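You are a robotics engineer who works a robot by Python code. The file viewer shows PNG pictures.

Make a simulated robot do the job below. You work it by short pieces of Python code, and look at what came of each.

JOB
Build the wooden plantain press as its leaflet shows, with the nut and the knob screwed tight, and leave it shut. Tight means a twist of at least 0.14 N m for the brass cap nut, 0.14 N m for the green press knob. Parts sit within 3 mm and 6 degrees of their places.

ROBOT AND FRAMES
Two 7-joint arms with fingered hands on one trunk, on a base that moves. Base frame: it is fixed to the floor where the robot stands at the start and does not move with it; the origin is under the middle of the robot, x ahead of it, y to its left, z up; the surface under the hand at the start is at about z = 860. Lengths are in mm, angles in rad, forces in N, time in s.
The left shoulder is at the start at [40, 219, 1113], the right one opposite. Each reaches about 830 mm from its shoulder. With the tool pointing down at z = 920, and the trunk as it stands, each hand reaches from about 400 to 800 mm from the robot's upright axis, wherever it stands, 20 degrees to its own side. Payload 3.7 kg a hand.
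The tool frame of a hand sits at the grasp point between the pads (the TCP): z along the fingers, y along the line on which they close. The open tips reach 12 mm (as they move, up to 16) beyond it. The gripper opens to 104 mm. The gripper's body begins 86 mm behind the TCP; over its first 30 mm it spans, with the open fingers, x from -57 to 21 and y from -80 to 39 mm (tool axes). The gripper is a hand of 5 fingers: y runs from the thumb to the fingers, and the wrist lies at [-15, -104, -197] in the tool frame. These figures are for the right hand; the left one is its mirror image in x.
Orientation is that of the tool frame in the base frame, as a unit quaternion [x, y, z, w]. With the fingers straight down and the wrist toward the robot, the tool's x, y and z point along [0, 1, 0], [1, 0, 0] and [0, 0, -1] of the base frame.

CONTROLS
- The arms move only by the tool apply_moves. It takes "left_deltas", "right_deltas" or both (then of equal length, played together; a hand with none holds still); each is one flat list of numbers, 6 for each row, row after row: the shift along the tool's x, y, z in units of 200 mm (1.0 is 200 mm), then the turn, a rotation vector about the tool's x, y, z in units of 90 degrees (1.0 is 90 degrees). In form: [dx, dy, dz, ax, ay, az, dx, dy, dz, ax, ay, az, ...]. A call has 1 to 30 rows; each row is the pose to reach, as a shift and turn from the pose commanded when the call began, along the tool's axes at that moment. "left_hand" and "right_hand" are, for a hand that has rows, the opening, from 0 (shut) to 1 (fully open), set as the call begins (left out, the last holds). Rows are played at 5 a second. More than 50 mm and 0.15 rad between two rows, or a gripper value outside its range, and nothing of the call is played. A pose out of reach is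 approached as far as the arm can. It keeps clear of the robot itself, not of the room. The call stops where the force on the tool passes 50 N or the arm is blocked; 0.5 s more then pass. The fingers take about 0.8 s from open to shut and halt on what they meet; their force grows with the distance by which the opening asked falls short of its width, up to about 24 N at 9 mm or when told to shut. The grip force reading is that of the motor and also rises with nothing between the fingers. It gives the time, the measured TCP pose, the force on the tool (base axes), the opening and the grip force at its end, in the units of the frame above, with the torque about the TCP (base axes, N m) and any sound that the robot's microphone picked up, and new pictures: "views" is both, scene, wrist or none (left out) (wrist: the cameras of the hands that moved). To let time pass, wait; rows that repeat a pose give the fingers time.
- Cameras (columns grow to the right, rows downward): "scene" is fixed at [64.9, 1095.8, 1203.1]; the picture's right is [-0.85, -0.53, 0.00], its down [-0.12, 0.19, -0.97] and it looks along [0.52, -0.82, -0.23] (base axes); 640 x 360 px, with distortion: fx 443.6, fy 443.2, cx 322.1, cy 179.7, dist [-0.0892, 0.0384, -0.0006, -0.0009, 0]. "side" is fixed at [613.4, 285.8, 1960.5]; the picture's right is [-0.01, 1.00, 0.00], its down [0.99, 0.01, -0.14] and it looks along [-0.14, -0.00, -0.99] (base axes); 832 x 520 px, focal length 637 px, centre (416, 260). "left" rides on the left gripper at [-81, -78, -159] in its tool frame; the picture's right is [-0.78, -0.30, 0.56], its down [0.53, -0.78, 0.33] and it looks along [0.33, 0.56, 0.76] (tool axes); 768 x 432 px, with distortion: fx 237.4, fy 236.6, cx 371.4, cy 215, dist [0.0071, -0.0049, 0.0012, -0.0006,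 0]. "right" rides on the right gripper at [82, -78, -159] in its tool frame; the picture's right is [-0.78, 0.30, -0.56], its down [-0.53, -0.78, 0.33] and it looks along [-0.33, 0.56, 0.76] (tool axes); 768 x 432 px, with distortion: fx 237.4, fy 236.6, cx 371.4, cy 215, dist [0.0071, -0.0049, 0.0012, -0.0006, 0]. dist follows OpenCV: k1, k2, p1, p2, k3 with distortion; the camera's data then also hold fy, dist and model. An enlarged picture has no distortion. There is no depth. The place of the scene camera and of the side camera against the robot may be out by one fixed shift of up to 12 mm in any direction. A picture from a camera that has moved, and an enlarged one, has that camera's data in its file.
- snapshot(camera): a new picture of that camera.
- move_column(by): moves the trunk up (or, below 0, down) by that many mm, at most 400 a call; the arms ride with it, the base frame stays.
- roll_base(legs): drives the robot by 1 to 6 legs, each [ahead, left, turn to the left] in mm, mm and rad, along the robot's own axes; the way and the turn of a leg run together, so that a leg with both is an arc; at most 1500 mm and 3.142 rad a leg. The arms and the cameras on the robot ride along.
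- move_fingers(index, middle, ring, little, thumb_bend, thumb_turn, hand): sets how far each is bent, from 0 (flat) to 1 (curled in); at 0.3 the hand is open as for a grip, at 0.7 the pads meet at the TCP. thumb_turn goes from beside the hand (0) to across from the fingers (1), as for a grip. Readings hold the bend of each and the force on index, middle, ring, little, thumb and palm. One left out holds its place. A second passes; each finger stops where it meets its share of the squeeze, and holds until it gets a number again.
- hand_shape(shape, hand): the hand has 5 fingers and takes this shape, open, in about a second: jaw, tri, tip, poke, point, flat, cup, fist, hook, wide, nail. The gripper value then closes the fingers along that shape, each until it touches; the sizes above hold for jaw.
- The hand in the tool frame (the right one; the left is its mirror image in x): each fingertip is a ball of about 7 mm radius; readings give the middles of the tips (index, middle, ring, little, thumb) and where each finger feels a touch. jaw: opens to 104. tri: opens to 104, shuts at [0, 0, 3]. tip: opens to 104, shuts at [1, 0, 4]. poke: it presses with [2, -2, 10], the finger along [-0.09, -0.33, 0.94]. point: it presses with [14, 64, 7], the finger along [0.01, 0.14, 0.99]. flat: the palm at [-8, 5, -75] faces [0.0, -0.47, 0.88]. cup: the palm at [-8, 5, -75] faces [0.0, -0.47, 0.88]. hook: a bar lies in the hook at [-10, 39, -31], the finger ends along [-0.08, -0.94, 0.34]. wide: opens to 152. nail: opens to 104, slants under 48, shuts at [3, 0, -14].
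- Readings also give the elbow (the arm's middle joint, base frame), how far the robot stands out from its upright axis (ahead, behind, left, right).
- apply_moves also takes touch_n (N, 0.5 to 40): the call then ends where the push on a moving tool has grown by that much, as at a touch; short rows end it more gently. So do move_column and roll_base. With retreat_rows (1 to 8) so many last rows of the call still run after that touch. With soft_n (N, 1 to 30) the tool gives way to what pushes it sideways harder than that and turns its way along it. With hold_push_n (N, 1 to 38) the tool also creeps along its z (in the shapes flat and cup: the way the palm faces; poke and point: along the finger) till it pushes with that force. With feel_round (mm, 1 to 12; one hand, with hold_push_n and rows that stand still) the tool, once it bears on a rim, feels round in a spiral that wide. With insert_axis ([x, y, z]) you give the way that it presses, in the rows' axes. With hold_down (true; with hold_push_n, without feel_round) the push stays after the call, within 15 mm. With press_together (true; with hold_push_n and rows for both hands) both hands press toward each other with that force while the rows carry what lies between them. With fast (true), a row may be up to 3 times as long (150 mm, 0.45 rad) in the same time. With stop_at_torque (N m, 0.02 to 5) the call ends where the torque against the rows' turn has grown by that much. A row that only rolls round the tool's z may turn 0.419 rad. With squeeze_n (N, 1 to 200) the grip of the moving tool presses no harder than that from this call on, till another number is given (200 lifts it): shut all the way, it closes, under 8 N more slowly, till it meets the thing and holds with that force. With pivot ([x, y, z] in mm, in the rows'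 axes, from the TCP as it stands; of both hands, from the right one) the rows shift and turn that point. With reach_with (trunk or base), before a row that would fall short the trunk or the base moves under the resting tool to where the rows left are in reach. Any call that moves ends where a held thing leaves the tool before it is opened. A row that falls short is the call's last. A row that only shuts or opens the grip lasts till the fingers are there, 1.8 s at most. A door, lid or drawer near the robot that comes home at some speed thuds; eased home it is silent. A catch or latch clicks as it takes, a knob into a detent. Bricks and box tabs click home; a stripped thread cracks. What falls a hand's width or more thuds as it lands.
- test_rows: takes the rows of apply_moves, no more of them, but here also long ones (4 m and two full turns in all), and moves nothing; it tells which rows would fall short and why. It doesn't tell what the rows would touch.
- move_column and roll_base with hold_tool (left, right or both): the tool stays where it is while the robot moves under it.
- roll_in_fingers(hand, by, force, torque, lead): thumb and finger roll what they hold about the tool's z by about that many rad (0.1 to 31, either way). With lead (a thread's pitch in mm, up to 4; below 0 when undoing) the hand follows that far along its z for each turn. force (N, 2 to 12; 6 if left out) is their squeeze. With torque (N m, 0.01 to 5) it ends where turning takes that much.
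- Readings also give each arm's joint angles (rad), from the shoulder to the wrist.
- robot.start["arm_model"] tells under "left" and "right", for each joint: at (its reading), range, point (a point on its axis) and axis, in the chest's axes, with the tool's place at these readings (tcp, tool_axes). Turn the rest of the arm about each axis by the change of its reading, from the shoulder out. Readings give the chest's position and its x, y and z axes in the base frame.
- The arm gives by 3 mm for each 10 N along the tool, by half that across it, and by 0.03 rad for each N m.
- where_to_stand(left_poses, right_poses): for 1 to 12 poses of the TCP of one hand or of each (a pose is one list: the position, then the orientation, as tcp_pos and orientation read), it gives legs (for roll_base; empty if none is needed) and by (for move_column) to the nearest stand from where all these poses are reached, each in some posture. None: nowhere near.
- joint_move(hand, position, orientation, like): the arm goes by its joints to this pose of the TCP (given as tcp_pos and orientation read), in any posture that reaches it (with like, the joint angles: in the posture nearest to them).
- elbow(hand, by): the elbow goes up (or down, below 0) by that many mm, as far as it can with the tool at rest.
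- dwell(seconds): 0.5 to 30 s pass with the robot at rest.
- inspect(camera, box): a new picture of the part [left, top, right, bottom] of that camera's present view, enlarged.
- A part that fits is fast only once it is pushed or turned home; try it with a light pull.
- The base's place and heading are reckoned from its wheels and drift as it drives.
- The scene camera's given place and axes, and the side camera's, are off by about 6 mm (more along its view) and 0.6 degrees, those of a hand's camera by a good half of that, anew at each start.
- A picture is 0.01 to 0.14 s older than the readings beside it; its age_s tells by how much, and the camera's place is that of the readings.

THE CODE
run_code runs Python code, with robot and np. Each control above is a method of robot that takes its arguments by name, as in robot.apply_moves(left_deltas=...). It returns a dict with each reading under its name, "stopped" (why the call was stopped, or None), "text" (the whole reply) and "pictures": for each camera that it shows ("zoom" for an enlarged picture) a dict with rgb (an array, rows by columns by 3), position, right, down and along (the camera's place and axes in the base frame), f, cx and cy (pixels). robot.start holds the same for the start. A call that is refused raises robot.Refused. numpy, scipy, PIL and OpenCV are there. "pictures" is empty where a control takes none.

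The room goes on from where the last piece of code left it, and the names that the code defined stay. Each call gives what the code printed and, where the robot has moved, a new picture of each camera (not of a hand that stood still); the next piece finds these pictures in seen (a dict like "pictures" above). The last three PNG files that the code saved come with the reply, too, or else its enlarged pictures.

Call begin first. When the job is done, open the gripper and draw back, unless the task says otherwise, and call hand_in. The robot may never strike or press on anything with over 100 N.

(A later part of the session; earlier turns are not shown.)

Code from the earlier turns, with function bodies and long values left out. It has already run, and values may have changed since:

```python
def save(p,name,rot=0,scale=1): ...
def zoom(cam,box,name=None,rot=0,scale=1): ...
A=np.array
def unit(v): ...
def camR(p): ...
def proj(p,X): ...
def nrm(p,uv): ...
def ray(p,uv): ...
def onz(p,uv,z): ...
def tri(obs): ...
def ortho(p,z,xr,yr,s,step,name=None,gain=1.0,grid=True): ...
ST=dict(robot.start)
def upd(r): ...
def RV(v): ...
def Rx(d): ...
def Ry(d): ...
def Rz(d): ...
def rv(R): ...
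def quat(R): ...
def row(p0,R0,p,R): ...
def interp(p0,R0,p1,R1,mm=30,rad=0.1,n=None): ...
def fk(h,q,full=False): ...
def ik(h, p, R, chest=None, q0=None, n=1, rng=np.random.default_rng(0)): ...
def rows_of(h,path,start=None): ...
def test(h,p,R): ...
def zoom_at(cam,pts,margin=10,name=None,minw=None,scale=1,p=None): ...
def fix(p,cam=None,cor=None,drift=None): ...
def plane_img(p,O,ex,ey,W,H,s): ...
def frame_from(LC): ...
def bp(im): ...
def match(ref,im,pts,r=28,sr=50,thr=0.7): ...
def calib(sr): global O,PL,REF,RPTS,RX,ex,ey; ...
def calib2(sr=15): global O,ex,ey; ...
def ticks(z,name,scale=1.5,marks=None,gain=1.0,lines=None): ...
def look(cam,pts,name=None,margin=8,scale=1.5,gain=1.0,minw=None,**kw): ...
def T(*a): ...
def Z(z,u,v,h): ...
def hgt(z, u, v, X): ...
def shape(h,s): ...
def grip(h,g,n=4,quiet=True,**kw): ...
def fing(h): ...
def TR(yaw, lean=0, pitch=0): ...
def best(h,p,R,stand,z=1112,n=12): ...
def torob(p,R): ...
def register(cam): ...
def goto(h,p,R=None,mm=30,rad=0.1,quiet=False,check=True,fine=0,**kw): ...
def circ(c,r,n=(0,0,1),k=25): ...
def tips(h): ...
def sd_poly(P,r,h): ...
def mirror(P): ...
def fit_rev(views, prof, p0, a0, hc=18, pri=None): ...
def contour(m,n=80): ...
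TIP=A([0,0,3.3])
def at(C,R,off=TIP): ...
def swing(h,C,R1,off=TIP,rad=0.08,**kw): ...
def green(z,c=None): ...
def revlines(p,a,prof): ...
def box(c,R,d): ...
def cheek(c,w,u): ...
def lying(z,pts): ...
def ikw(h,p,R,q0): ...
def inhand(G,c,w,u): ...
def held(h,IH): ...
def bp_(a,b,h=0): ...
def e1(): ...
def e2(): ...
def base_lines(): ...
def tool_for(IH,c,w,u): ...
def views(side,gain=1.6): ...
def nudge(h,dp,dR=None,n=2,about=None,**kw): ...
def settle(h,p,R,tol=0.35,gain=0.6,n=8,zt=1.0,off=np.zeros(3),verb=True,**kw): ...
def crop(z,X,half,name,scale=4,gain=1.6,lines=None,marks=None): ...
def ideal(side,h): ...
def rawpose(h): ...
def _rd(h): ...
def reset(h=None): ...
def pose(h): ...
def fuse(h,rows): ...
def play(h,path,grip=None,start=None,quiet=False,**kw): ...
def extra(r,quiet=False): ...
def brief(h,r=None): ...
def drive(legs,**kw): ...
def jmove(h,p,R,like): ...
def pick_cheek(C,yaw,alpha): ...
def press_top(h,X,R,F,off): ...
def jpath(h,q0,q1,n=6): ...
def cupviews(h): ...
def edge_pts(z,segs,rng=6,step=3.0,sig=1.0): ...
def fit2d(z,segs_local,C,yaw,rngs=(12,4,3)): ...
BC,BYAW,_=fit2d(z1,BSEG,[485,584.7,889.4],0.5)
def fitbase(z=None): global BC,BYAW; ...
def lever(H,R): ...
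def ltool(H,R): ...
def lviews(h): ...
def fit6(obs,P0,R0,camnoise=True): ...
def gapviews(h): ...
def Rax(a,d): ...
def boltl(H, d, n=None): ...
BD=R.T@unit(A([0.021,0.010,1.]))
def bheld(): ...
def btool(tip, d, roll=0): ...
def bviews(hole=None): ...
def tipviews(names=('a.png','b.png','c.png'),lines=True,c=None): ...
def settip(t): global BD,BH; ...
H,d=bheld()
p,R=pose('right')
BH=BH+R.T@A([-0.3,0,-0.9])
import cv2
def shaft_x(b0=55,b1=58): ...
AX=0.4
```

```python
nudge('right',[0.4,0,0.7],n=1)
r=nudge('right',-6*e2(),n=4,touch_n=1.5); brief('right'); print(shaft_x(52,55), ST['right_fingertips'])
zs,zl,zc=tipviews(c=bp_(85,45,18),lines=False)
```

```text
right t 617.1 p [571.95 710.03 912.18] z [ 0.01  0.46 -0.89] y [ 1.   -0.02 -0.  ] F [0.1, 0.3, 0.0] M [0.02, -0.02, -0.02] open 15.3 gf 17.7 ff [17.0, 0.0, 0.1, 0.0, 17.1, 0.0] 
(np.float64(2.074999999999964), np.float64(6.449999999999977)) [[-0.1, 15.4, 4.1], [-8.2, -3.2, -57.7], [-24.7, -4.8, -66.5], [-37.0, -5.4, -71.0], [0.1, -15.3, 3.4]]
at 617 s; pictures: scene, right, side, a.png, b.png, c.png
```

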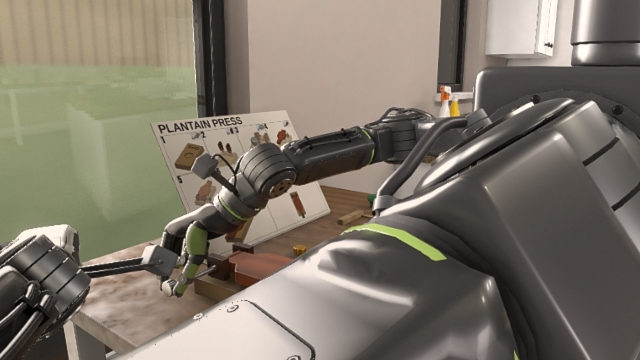

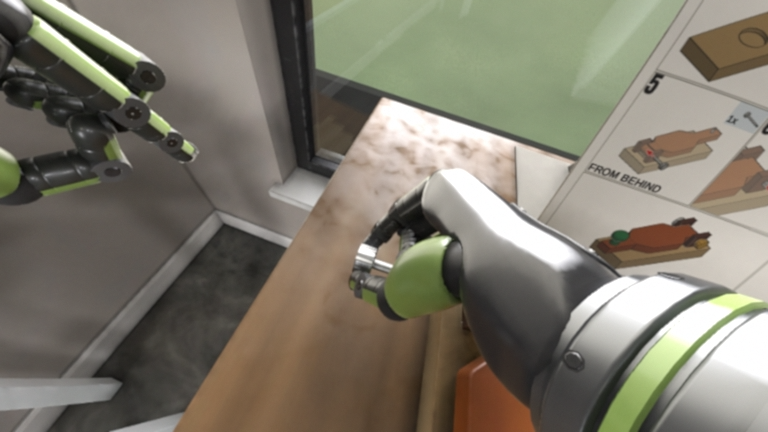

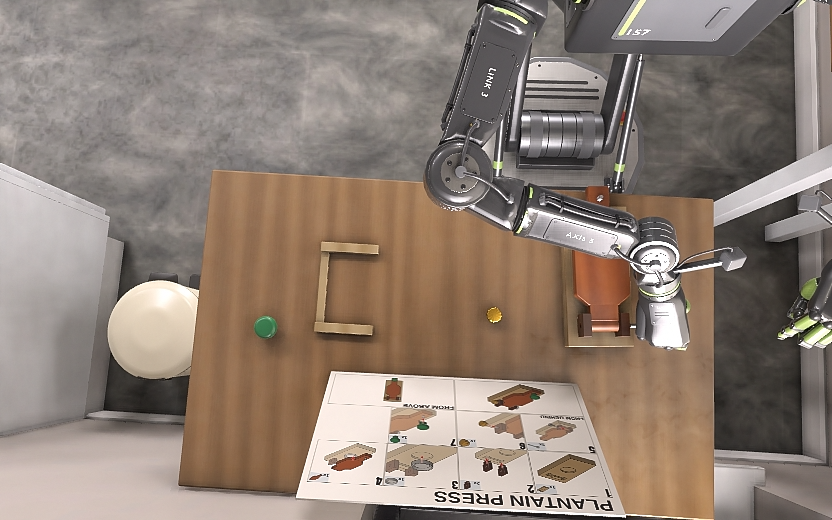

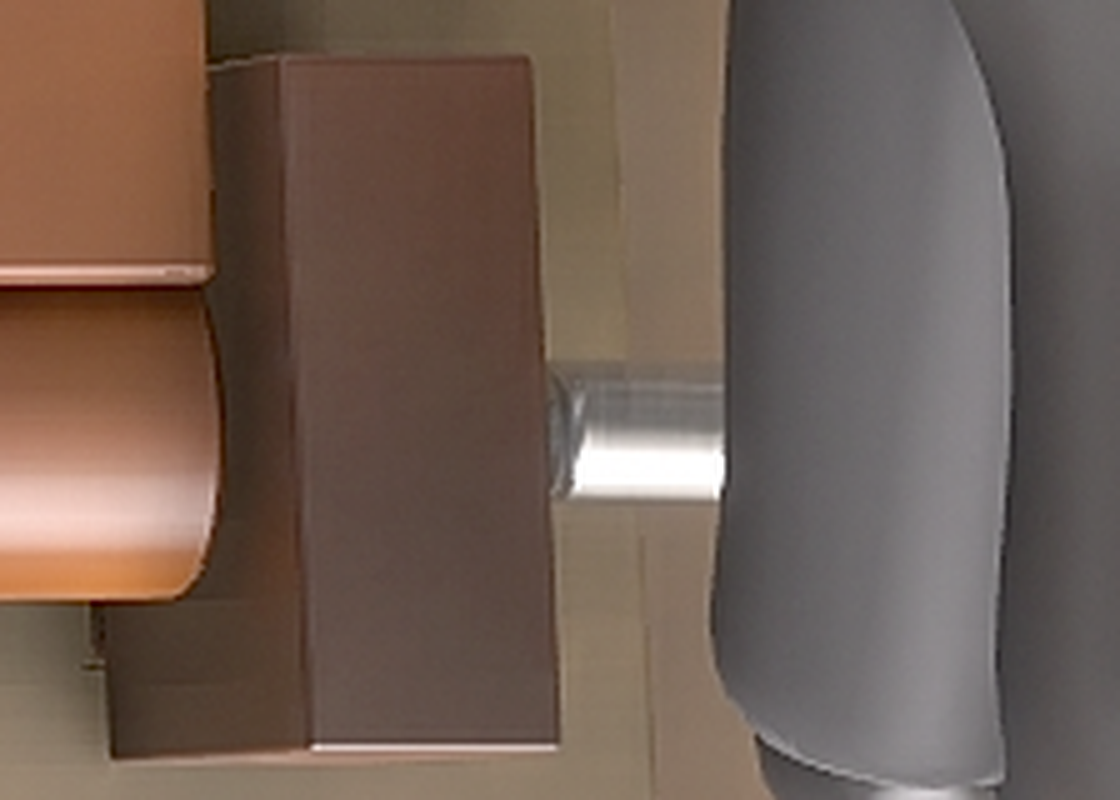

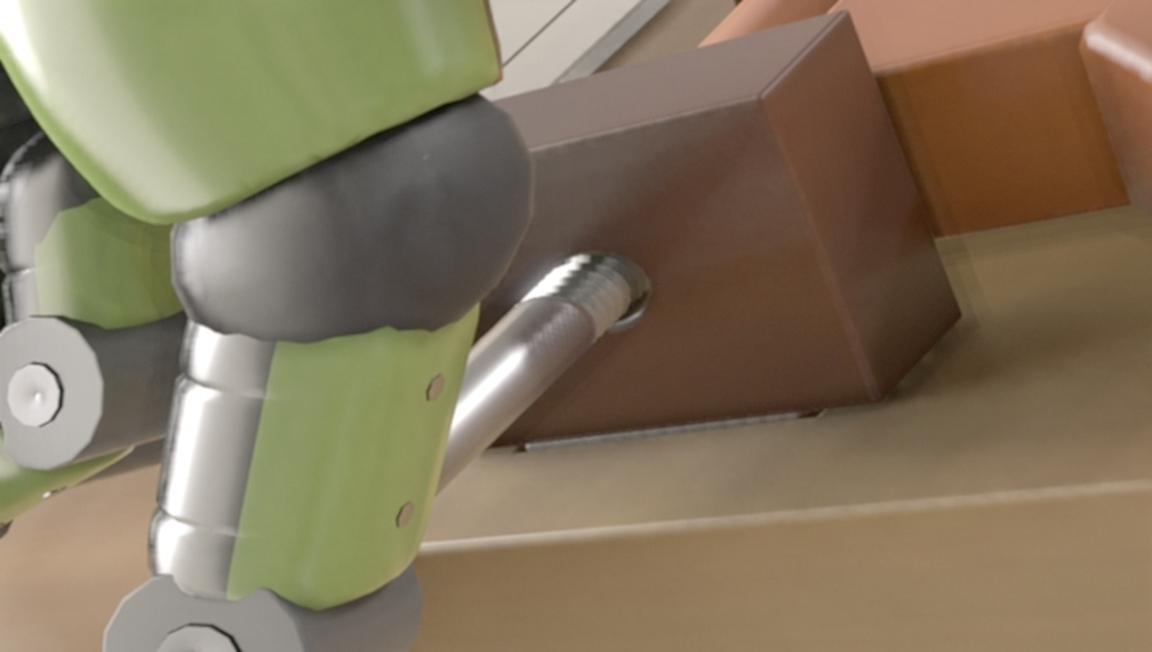

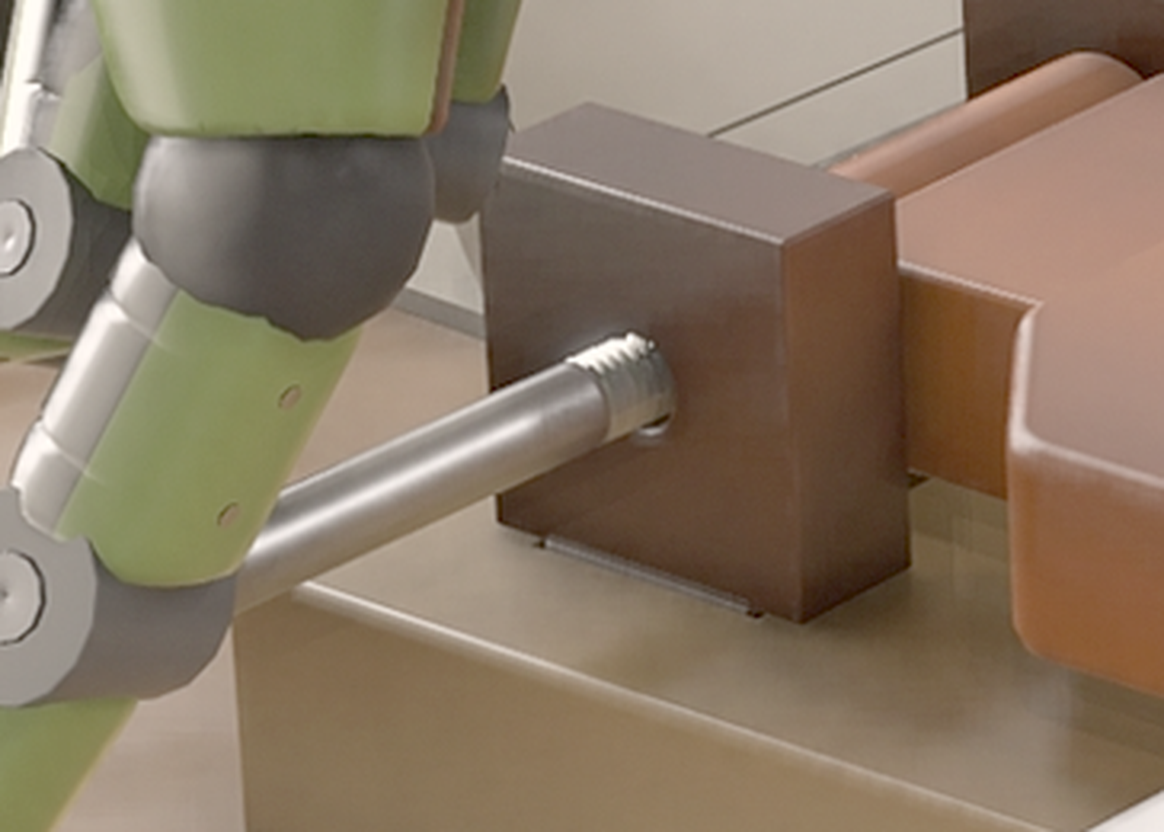

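```python
nudge('right',[-1.8,0,-0.3],n=2)
for i in range(4):
    r=nudge('right',-6*e2(),n=4,touch_n=2.0); brief('right')
    if r['stopped']: break
zs,zl,zc=tipviews(c=bp_(85,35,18),lines=False)
```

```text
right t 619.3 p [570.21 704.13 911.71] z [ 0.01  0.46 -0.89] y [ 1.   -0.02 -0.  ] F [-0.4, 0.2, 0.2] M [0.02, 0.02, 0.02] open 15.3 gf 18.2 ff [16.9, 0.0, 0.0, 0.0, 17.0, 0.0] 
right t 620.4 p [570.68 704.03 911.7 ] z [ 0.01  0.46 -0.89] y [ 1.   -0.02 -0.  ] F [-0.1, 0.2, -0.7] M [0.0, 0.02, 0.0] open 15.3 gf 17.6 ff [16.9, 0.1, 0.1, 0.1, 16.9, 0.1] STOP stopped in row 3 (right hand): the force on the tool changed by as much as was asked; the 
   >> right_touch: [[-0.3, 11.6, 3.6], -, -, -, [0.0, -10.6, 2.5]]
right t 620.4 p [570.68 704.03 911.7 ] z [ 0.01  0.46 -0.89] y [ 1.   -0.02 -0.  ] F [-0.1, 0.2, -0.7] M [0.0, 0.02, 0.0] open 15.3 gf 17.6 ff [16.9, 0.1, 0.1, 0.1, 16.9, 0.1] STOP stopped in row 3 (right hand): the force on the tool changed by as much as was asked; the
at 620 s; pictures: scene, right, side, a.png, b.png, c.png
```

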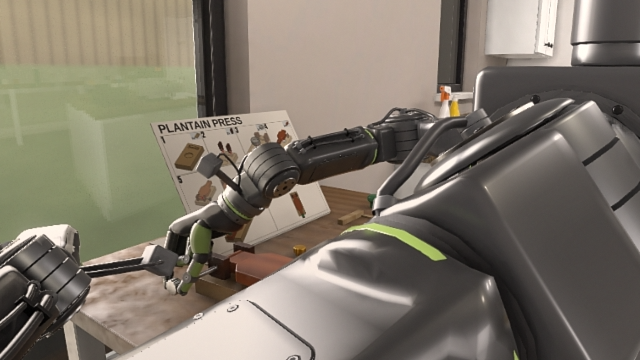

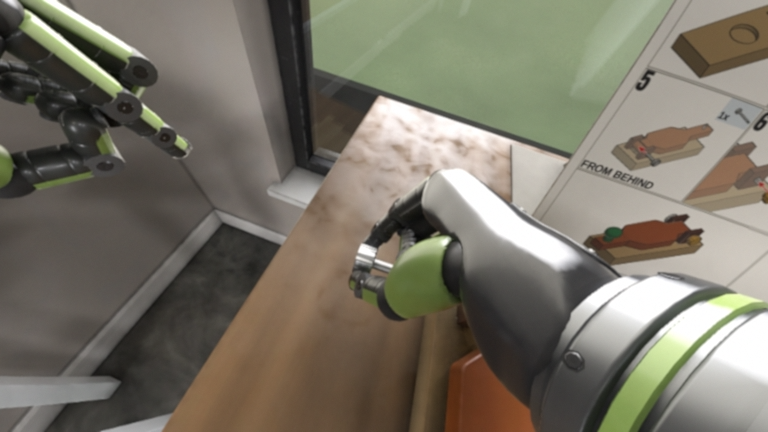

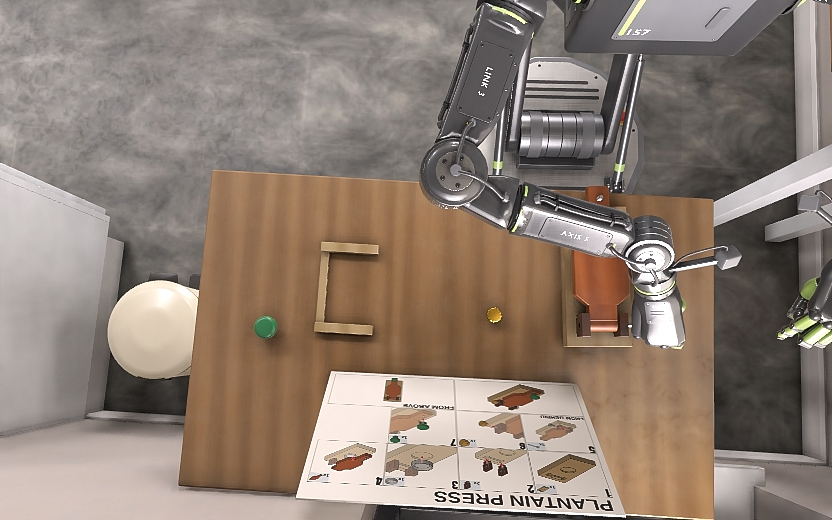

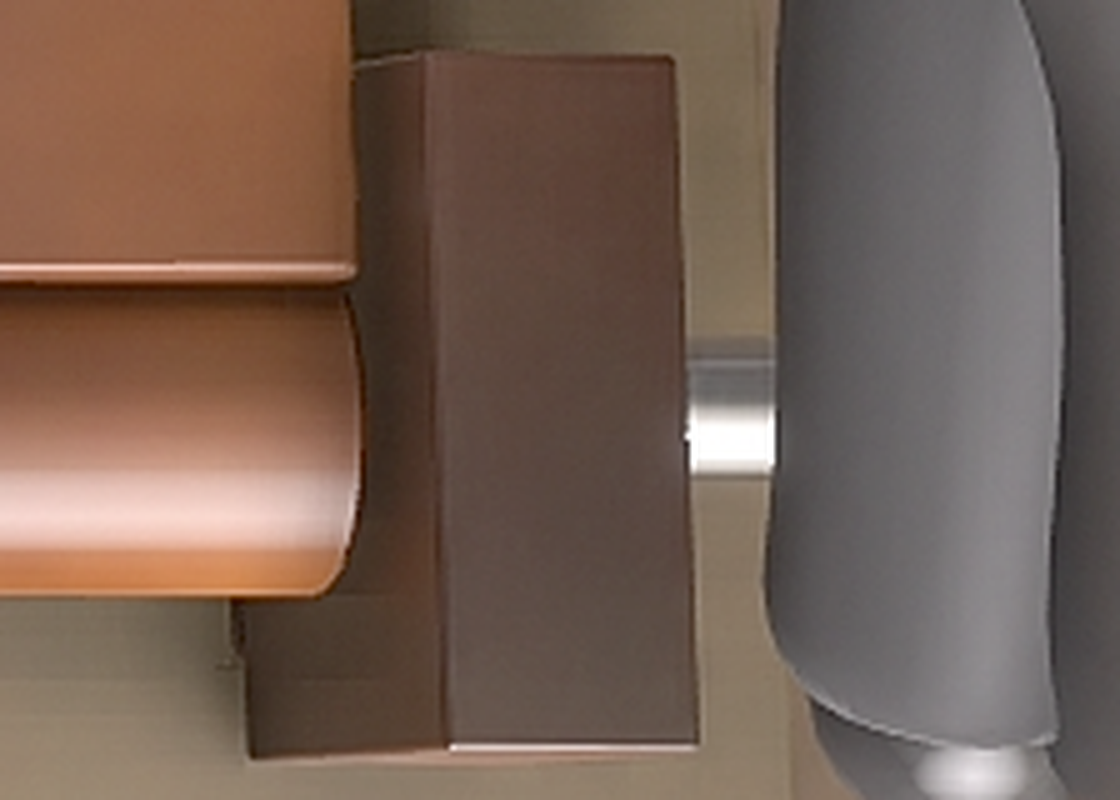

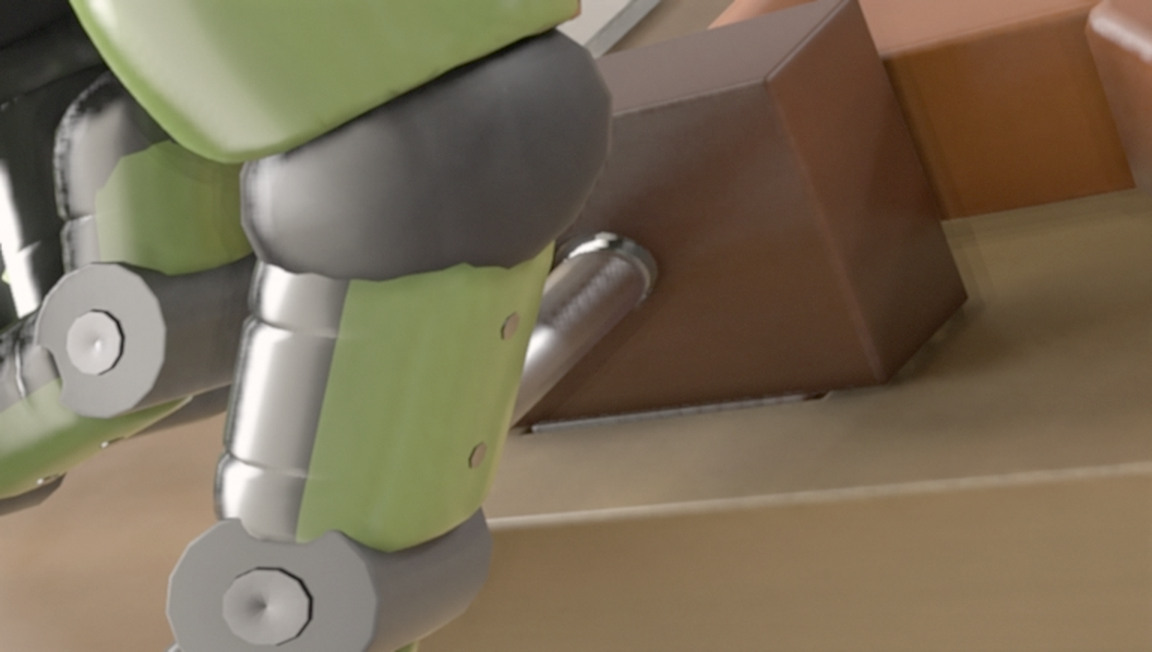

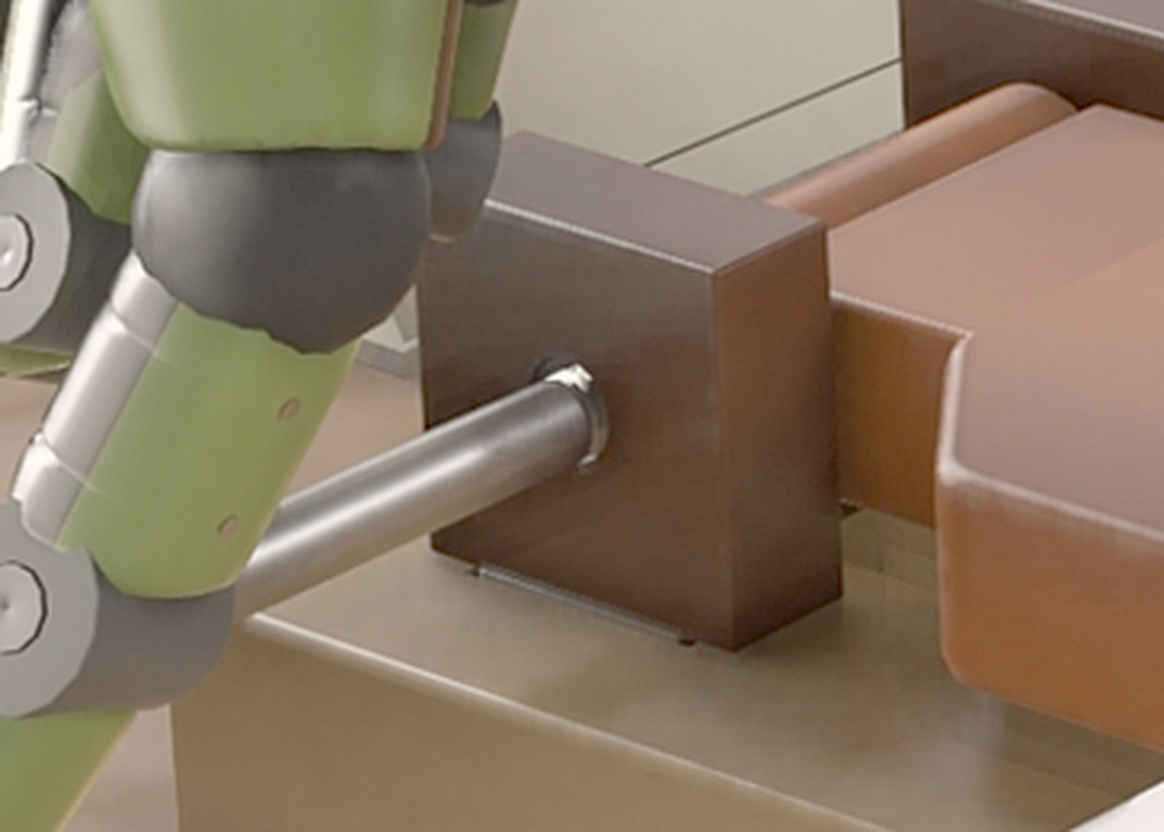

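```python
BC0=BC.copy(); z=fitbase(); print(BC-BC0)
z=crop(look('side',[bp_(85,0,18)]),bp_(85,0,18),120,'a.png',3.5,gain=1.4,lines=lever(bp_(85,0,18),Rz(BYAW))[:5]+ideal(1,0)[:2]+ideal(-1,0)[:2])
H,d=bheld(); print('tip b',(H+102*d-BC)@e2(), 'tip a',(H+102*d-BC)@e1())
def tryin(dx,dz,depth=7,F=1.3):
    nudge('right',dx*e1()+[0,0,dz],n=2)
    r=nudge('right',-depth*e2(),n=int(depth*2),touch_n=F); H,d=bheld(); t=H+102*d-BC
    print('tip a,b,h',round(t@e1(),1),round(t@e2(),1),round(t[2],1),'F',ST['right_contact_force'],'stopped' if r['stopped'] else 'FREE'); return r
r=tryin(0.7,0)
```

```text
base [485.27 583.12 889.4 ] 0.13 0.49
[ 0.26 -1.21  0.  ]
tip b 29.06357062274313 tip a 86.45970668145625
right t 623.1 p [571.   701.54 911.9 ] z [ 0.01  0.46 -0.89] y [ 1.   -0.02 -0.  ] F [-0.4, 2.5, 1.0] M [0.02, -0.04, -0.02] open 15.3 gf 18.2 ff [17.0, 0.2, 0.0, 0.0, 16.9, 0.0] STOP stopped in row 7 (right hand): the force on the tool changed by as much as was asked; the 
   >> right_touch: [[1.2, 12.5, 3.9], -, -, -, [0.2, -11.4, 3.3]]
tip a,b,h 86.8 26.6 19.2 F [-0.4, 2.5, 1.0] stopped
at 623 s; pictures: scene, side, a.png
```

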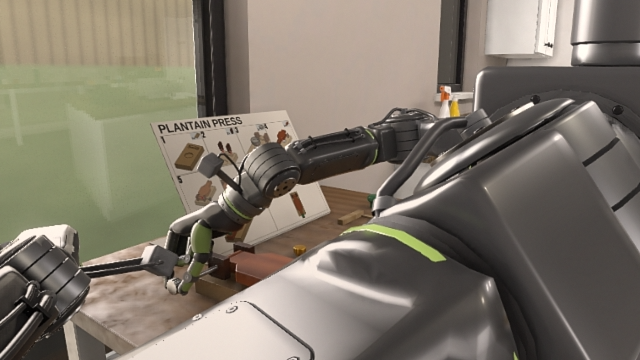

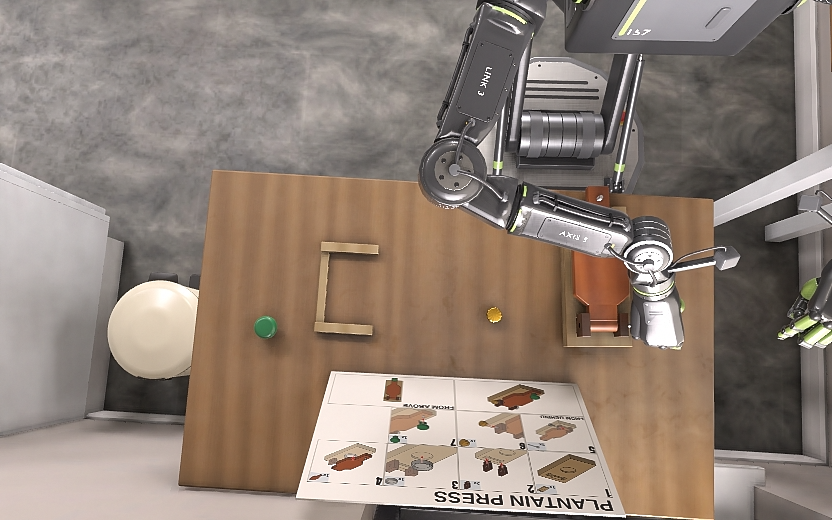

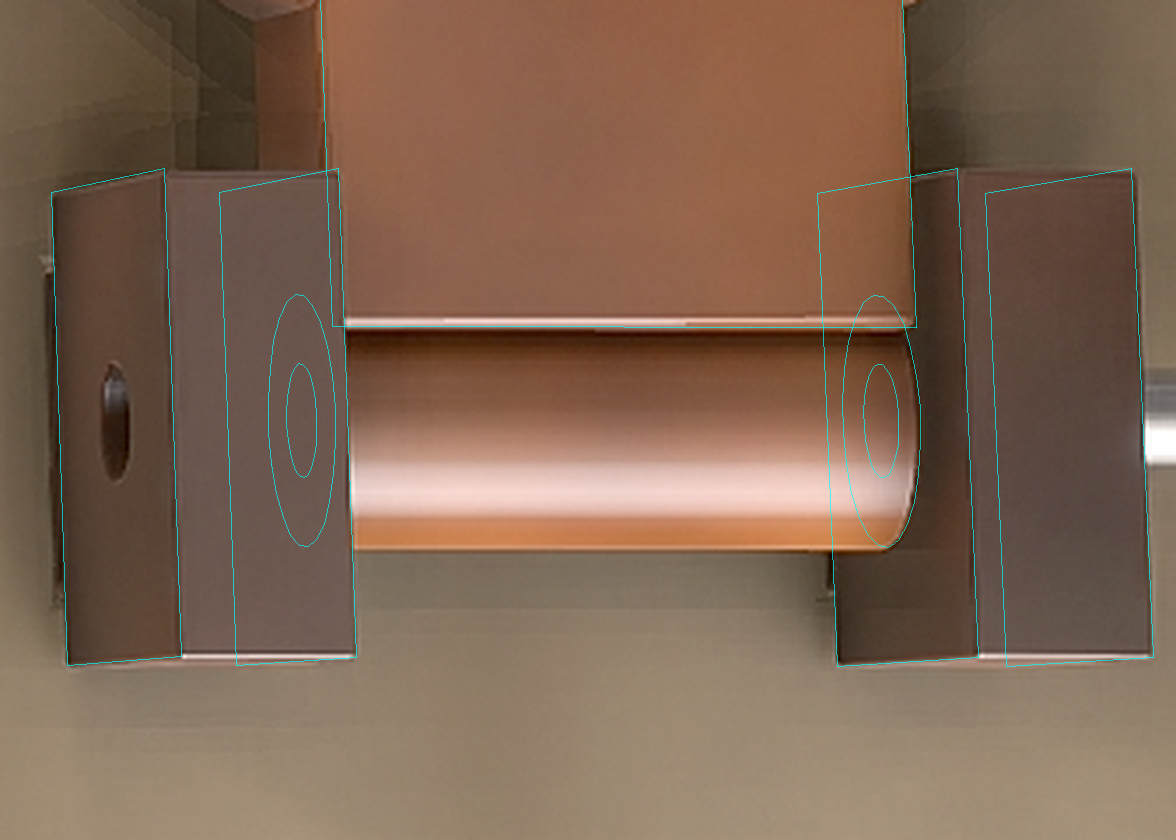

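```python
upd(robot.dwell(seconds=1.0)); brief('right')
fitbase()
hole=bp_(85,38,18); L=[circ(hole,4.55,e2()),A([bp_(85,-60,18),bp_(85,150,18)])]+ideal(1,0)[:2]+[circ(bp_(85,b,18),3.85,e2()) for b in (60,80)]
zc=crop(look('scene',[bp_(85,55,18)]),bp_(85,55,18),130,'a.png',3.2,gain=1.8,lines=L)
zl=look('left',[hole+[0,-20,-20],hole+[0,30,20]],'b.png',gain=1.5)
zl2=look('left',[hole+[0,-20,-20],bp_(85,125,18)],'c.png',gain=1.3,lines=L+[circ(bp_(85,113,18),12,e2())])
```

```text
right t 624.1 p [571.   701.54 911.9 ] z [ 0.01  0.46 -0.89] y [ 1.   -0.02 -0.  ] F [0.0, -0.1, -1.0] M [0.03, 0.0, 0.0] open 15.3 gf 17.8 ff [17.0, 0.0, 0.1, 0.1, 17.0, 0.1] 
base [485.24 583.09 889.4 ] 0.15 0.54
at 624 s; pictures: scene, side, a.png, b.png, c.png
```

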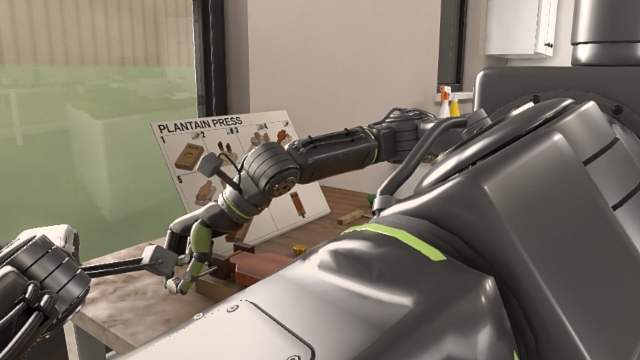

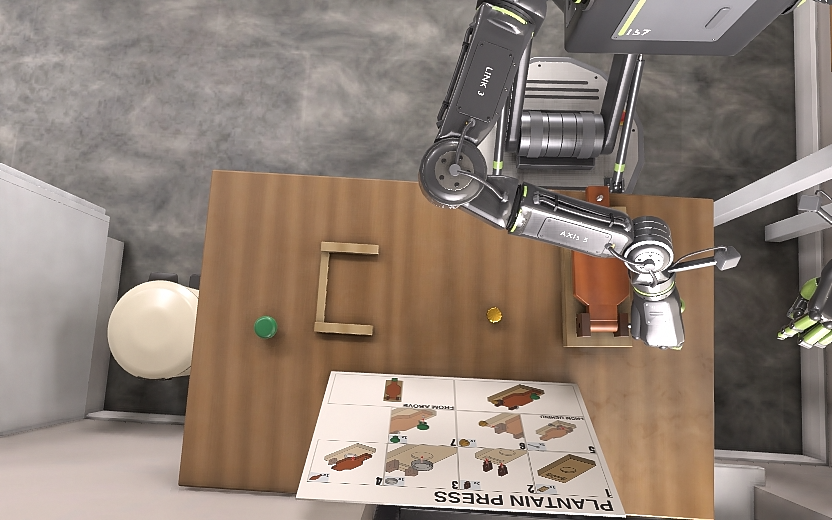

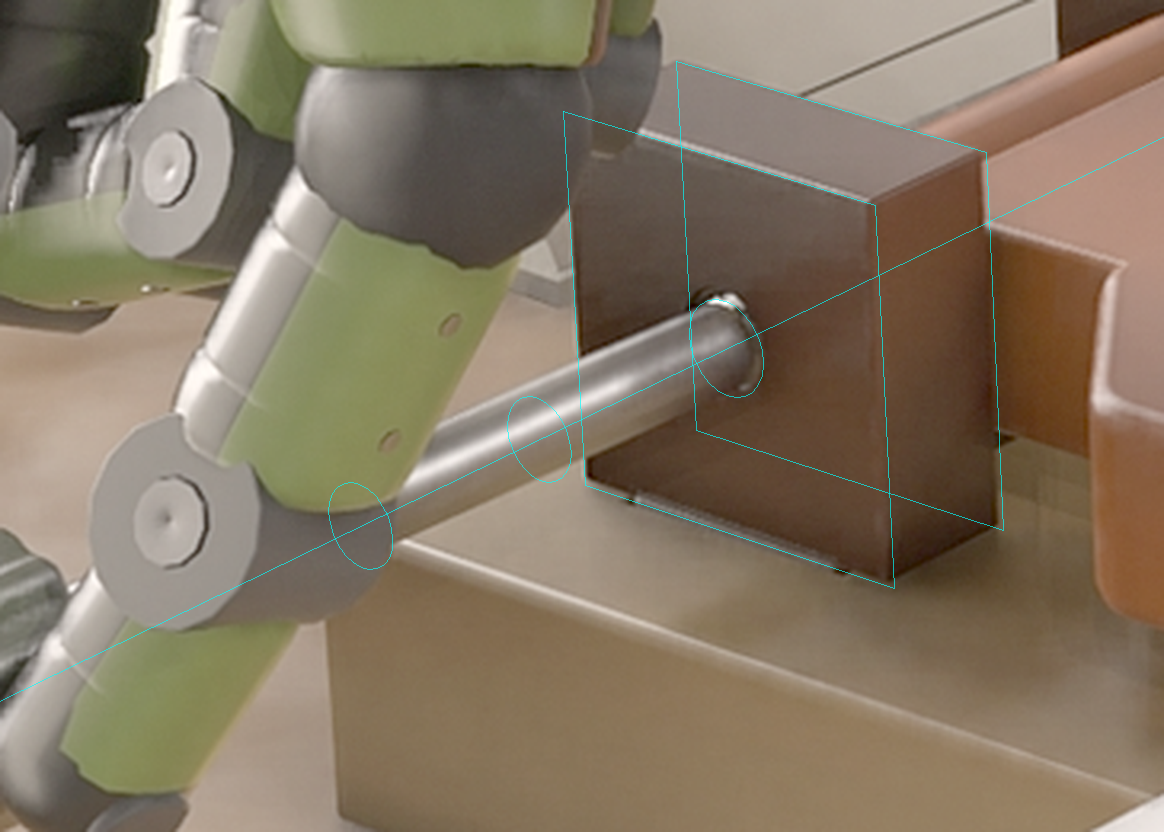

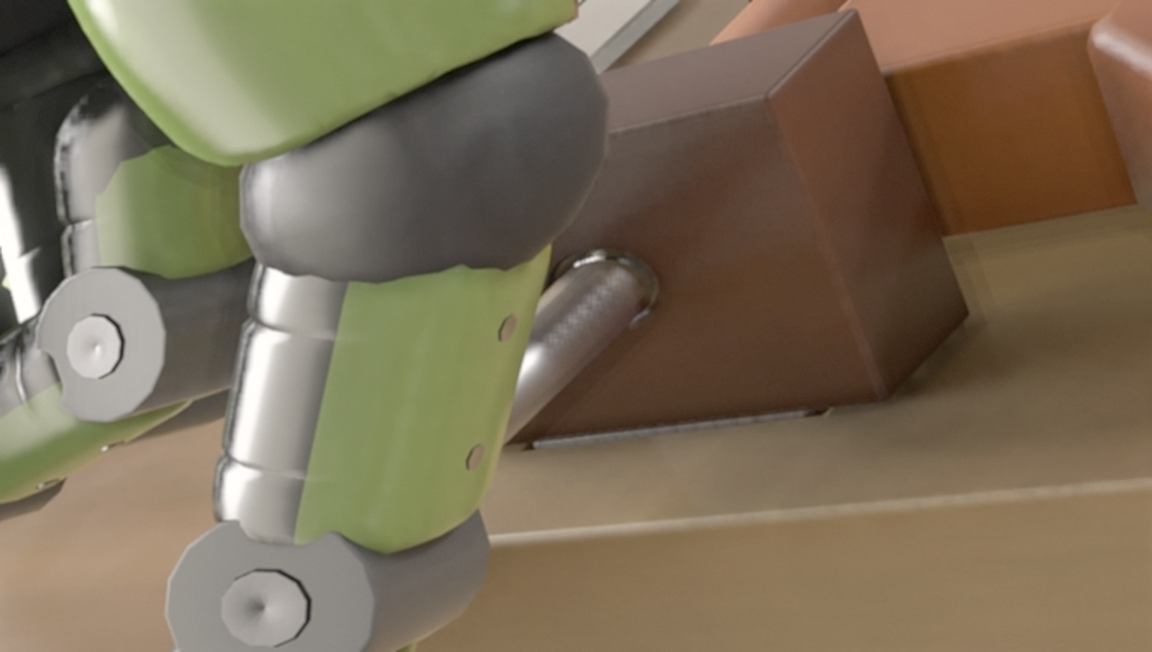

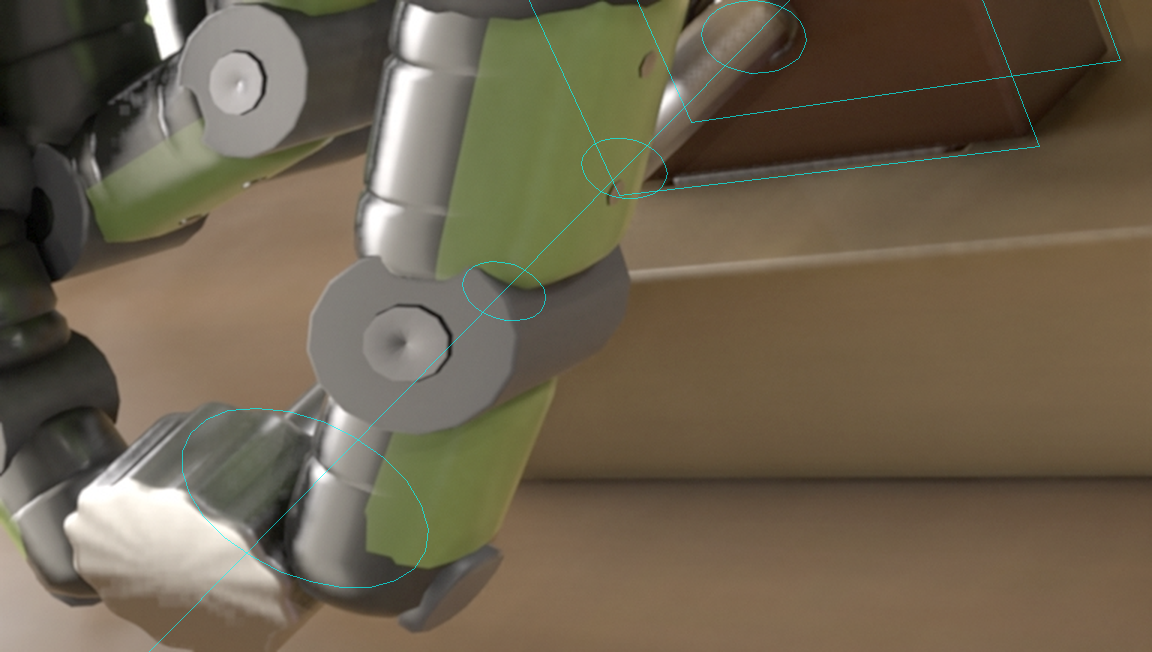

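```python
def pinch(h='right'):
    p,R=pose(h); return p+R@TIP
nudge('right',1.0*e2(),n=1)
nudge('right',-1.8*e1()+[0,0,-0.8],Rz(3),about=pinch(),n=3)
r=tryin(0,0,depth=7,F=1.3)
hole=bp_(85,38,18)
zc=crop(look('scene',[bp_(85,55,18)]),bp_(85,55,18),130,'a.png',3.2,gain=1.8,lines=L)
zs=crop(look('side',[bp_(85,70,18)]),bp_(85,70,18),200,'b.png',2.1,gain=1.3,lines=L+[circ(bp_(85,113,18),12,e2())])
```

```text
right t 627.8 p [569.9  700.83 909.9 ] z [-0.02  0.46 -0.89] y [ 1.    0.03 -0.  ] F [0.3, 1.0, -0.9] M [-0.01, 0.02, -0.01] open 15.3 gf 18.0 ff [16.7, 0.0, 0.1, 0.0, 16.7, 0.0] STOP stopped in row 6 (right hand): the force on the tool changed by as much as was asked; the 
   >> right_touch: [[0.7, 12.0, 4.2], -, -, -, [1.1, -11.1, 3.2]]
tip a,b,h 90.5 26.0 17.1 F [0.3, 1.0, -0.9] stopped
at 628 s; pictures: scene, right, side, a.png, b.png
```

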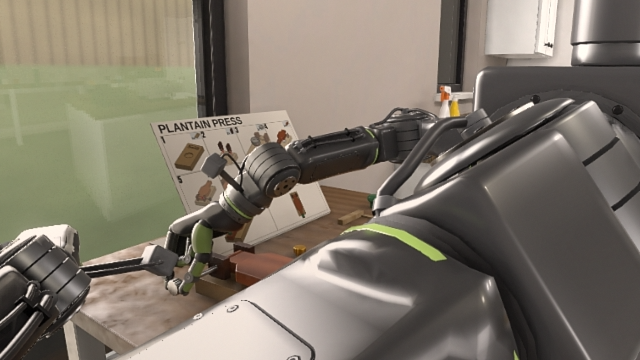

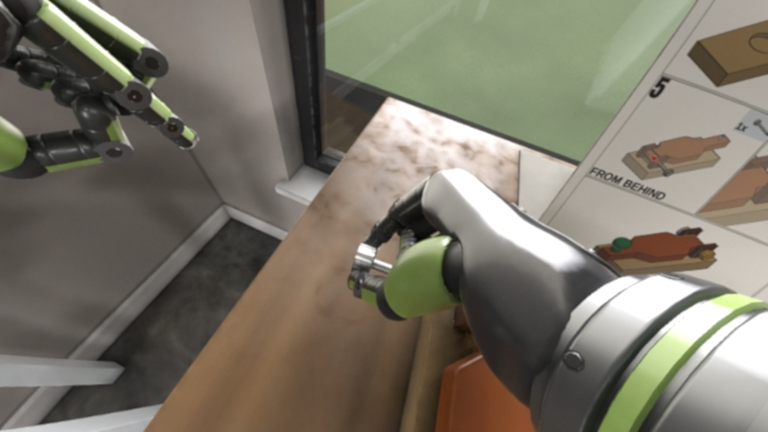

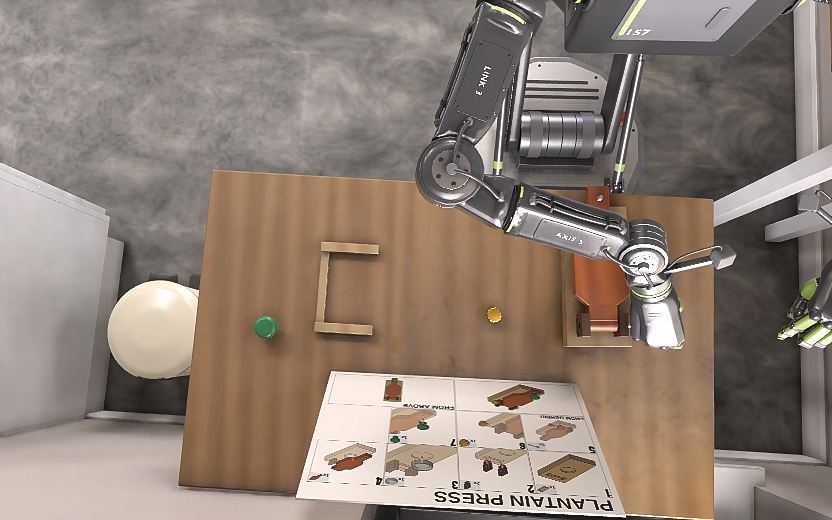

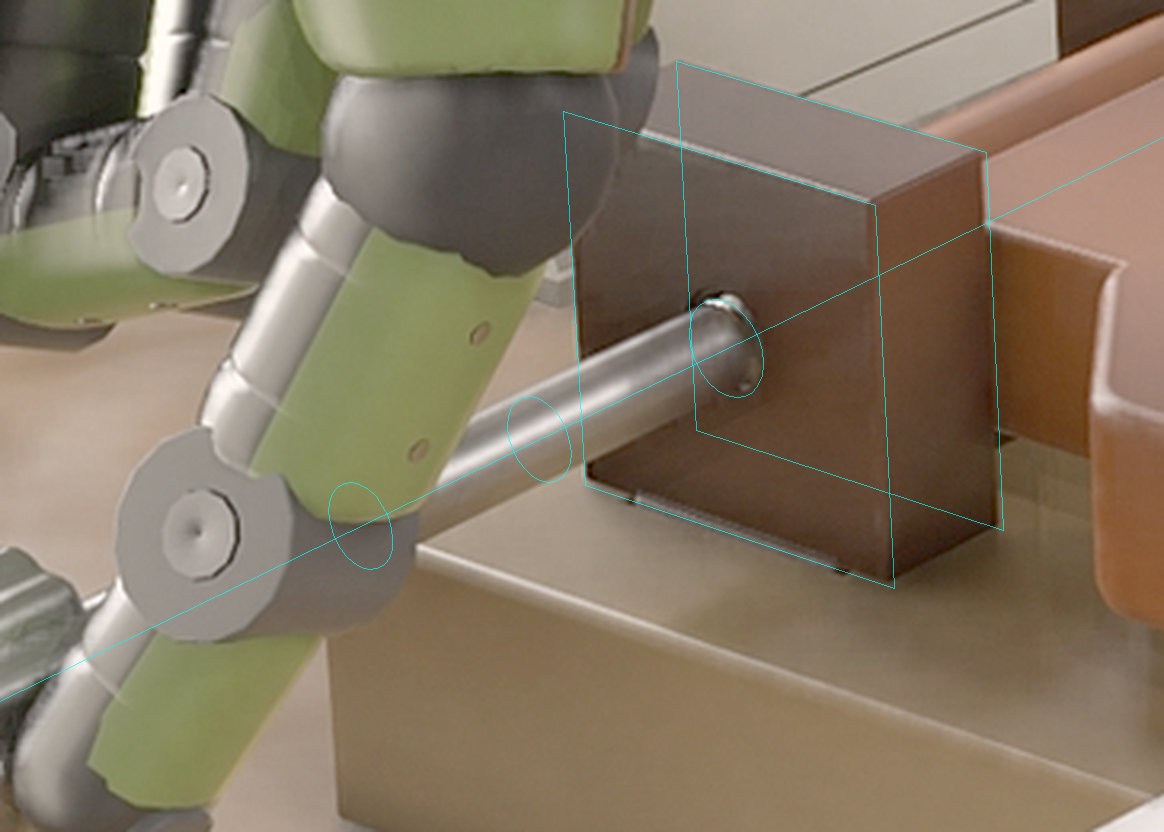

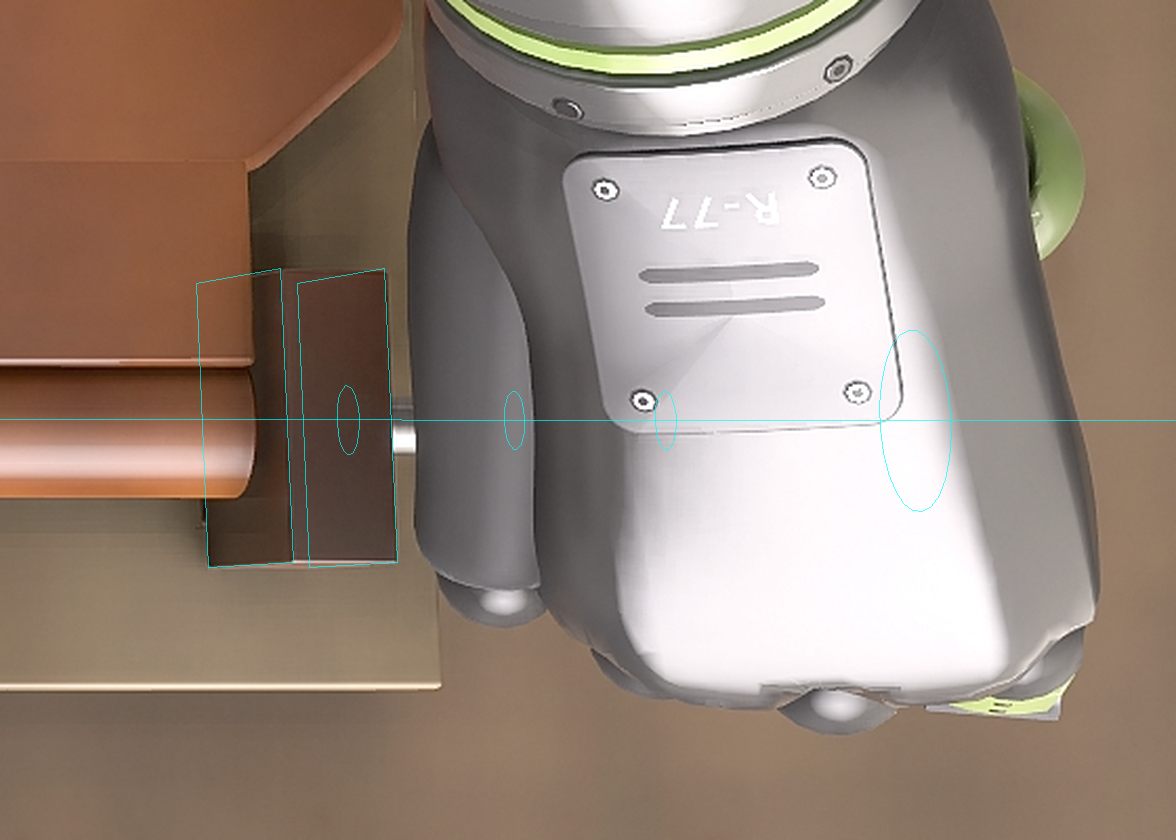

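```python
def bias(yaw,up,dx=0,dz=0,back=1.5):
    if back: nudge('right',back*e2(),n=1)
    nudge('right',dx*e1()+[0,0,dz],Rz(yaw)@Rx(-up),about=pinch(),n=3)
def sviews(b=55):
    zc=crop(look('scene',[bp_(85,b,18)]),bp_(85,b,18),130,'a.png',3.2,gain=1.8,lines=L)
    zs=crop(look('side',[bp_(85,10,18)]),bp_(85,10,18),130,'b.png',3.2,gain=1.3,lines=L)
bias(-1.0,2.0)
r=tryin(0,0,depth=7,F=1.3); sviews()
```

```text
right t 631.2 p [568.9  701.12 910.3 ] z [-0.01  0.42 -0.91] y [ 1.    0.02 -0.  ] F [-0.7, 1.1, -0.3] M [0.02, -0.02, -0.03] open 15.3 gf 18.3 ff [16.9, 0.0, 0.0, 0.0, 16.7, 0.0] STOP stopped in row 5 (right hand): the force on the tool changed by as much as was asked; the 
   >> right_touch: [[-0.2, 11.4, 3.9], -, -, -, [1.2, -10.7, 2.9]]
tip a,b,h 88.1 26.2 21.0 F [-0.7, 1.1, -0.3] stopped
at 631 s; pictures: scene, side, a.png, b.png
```

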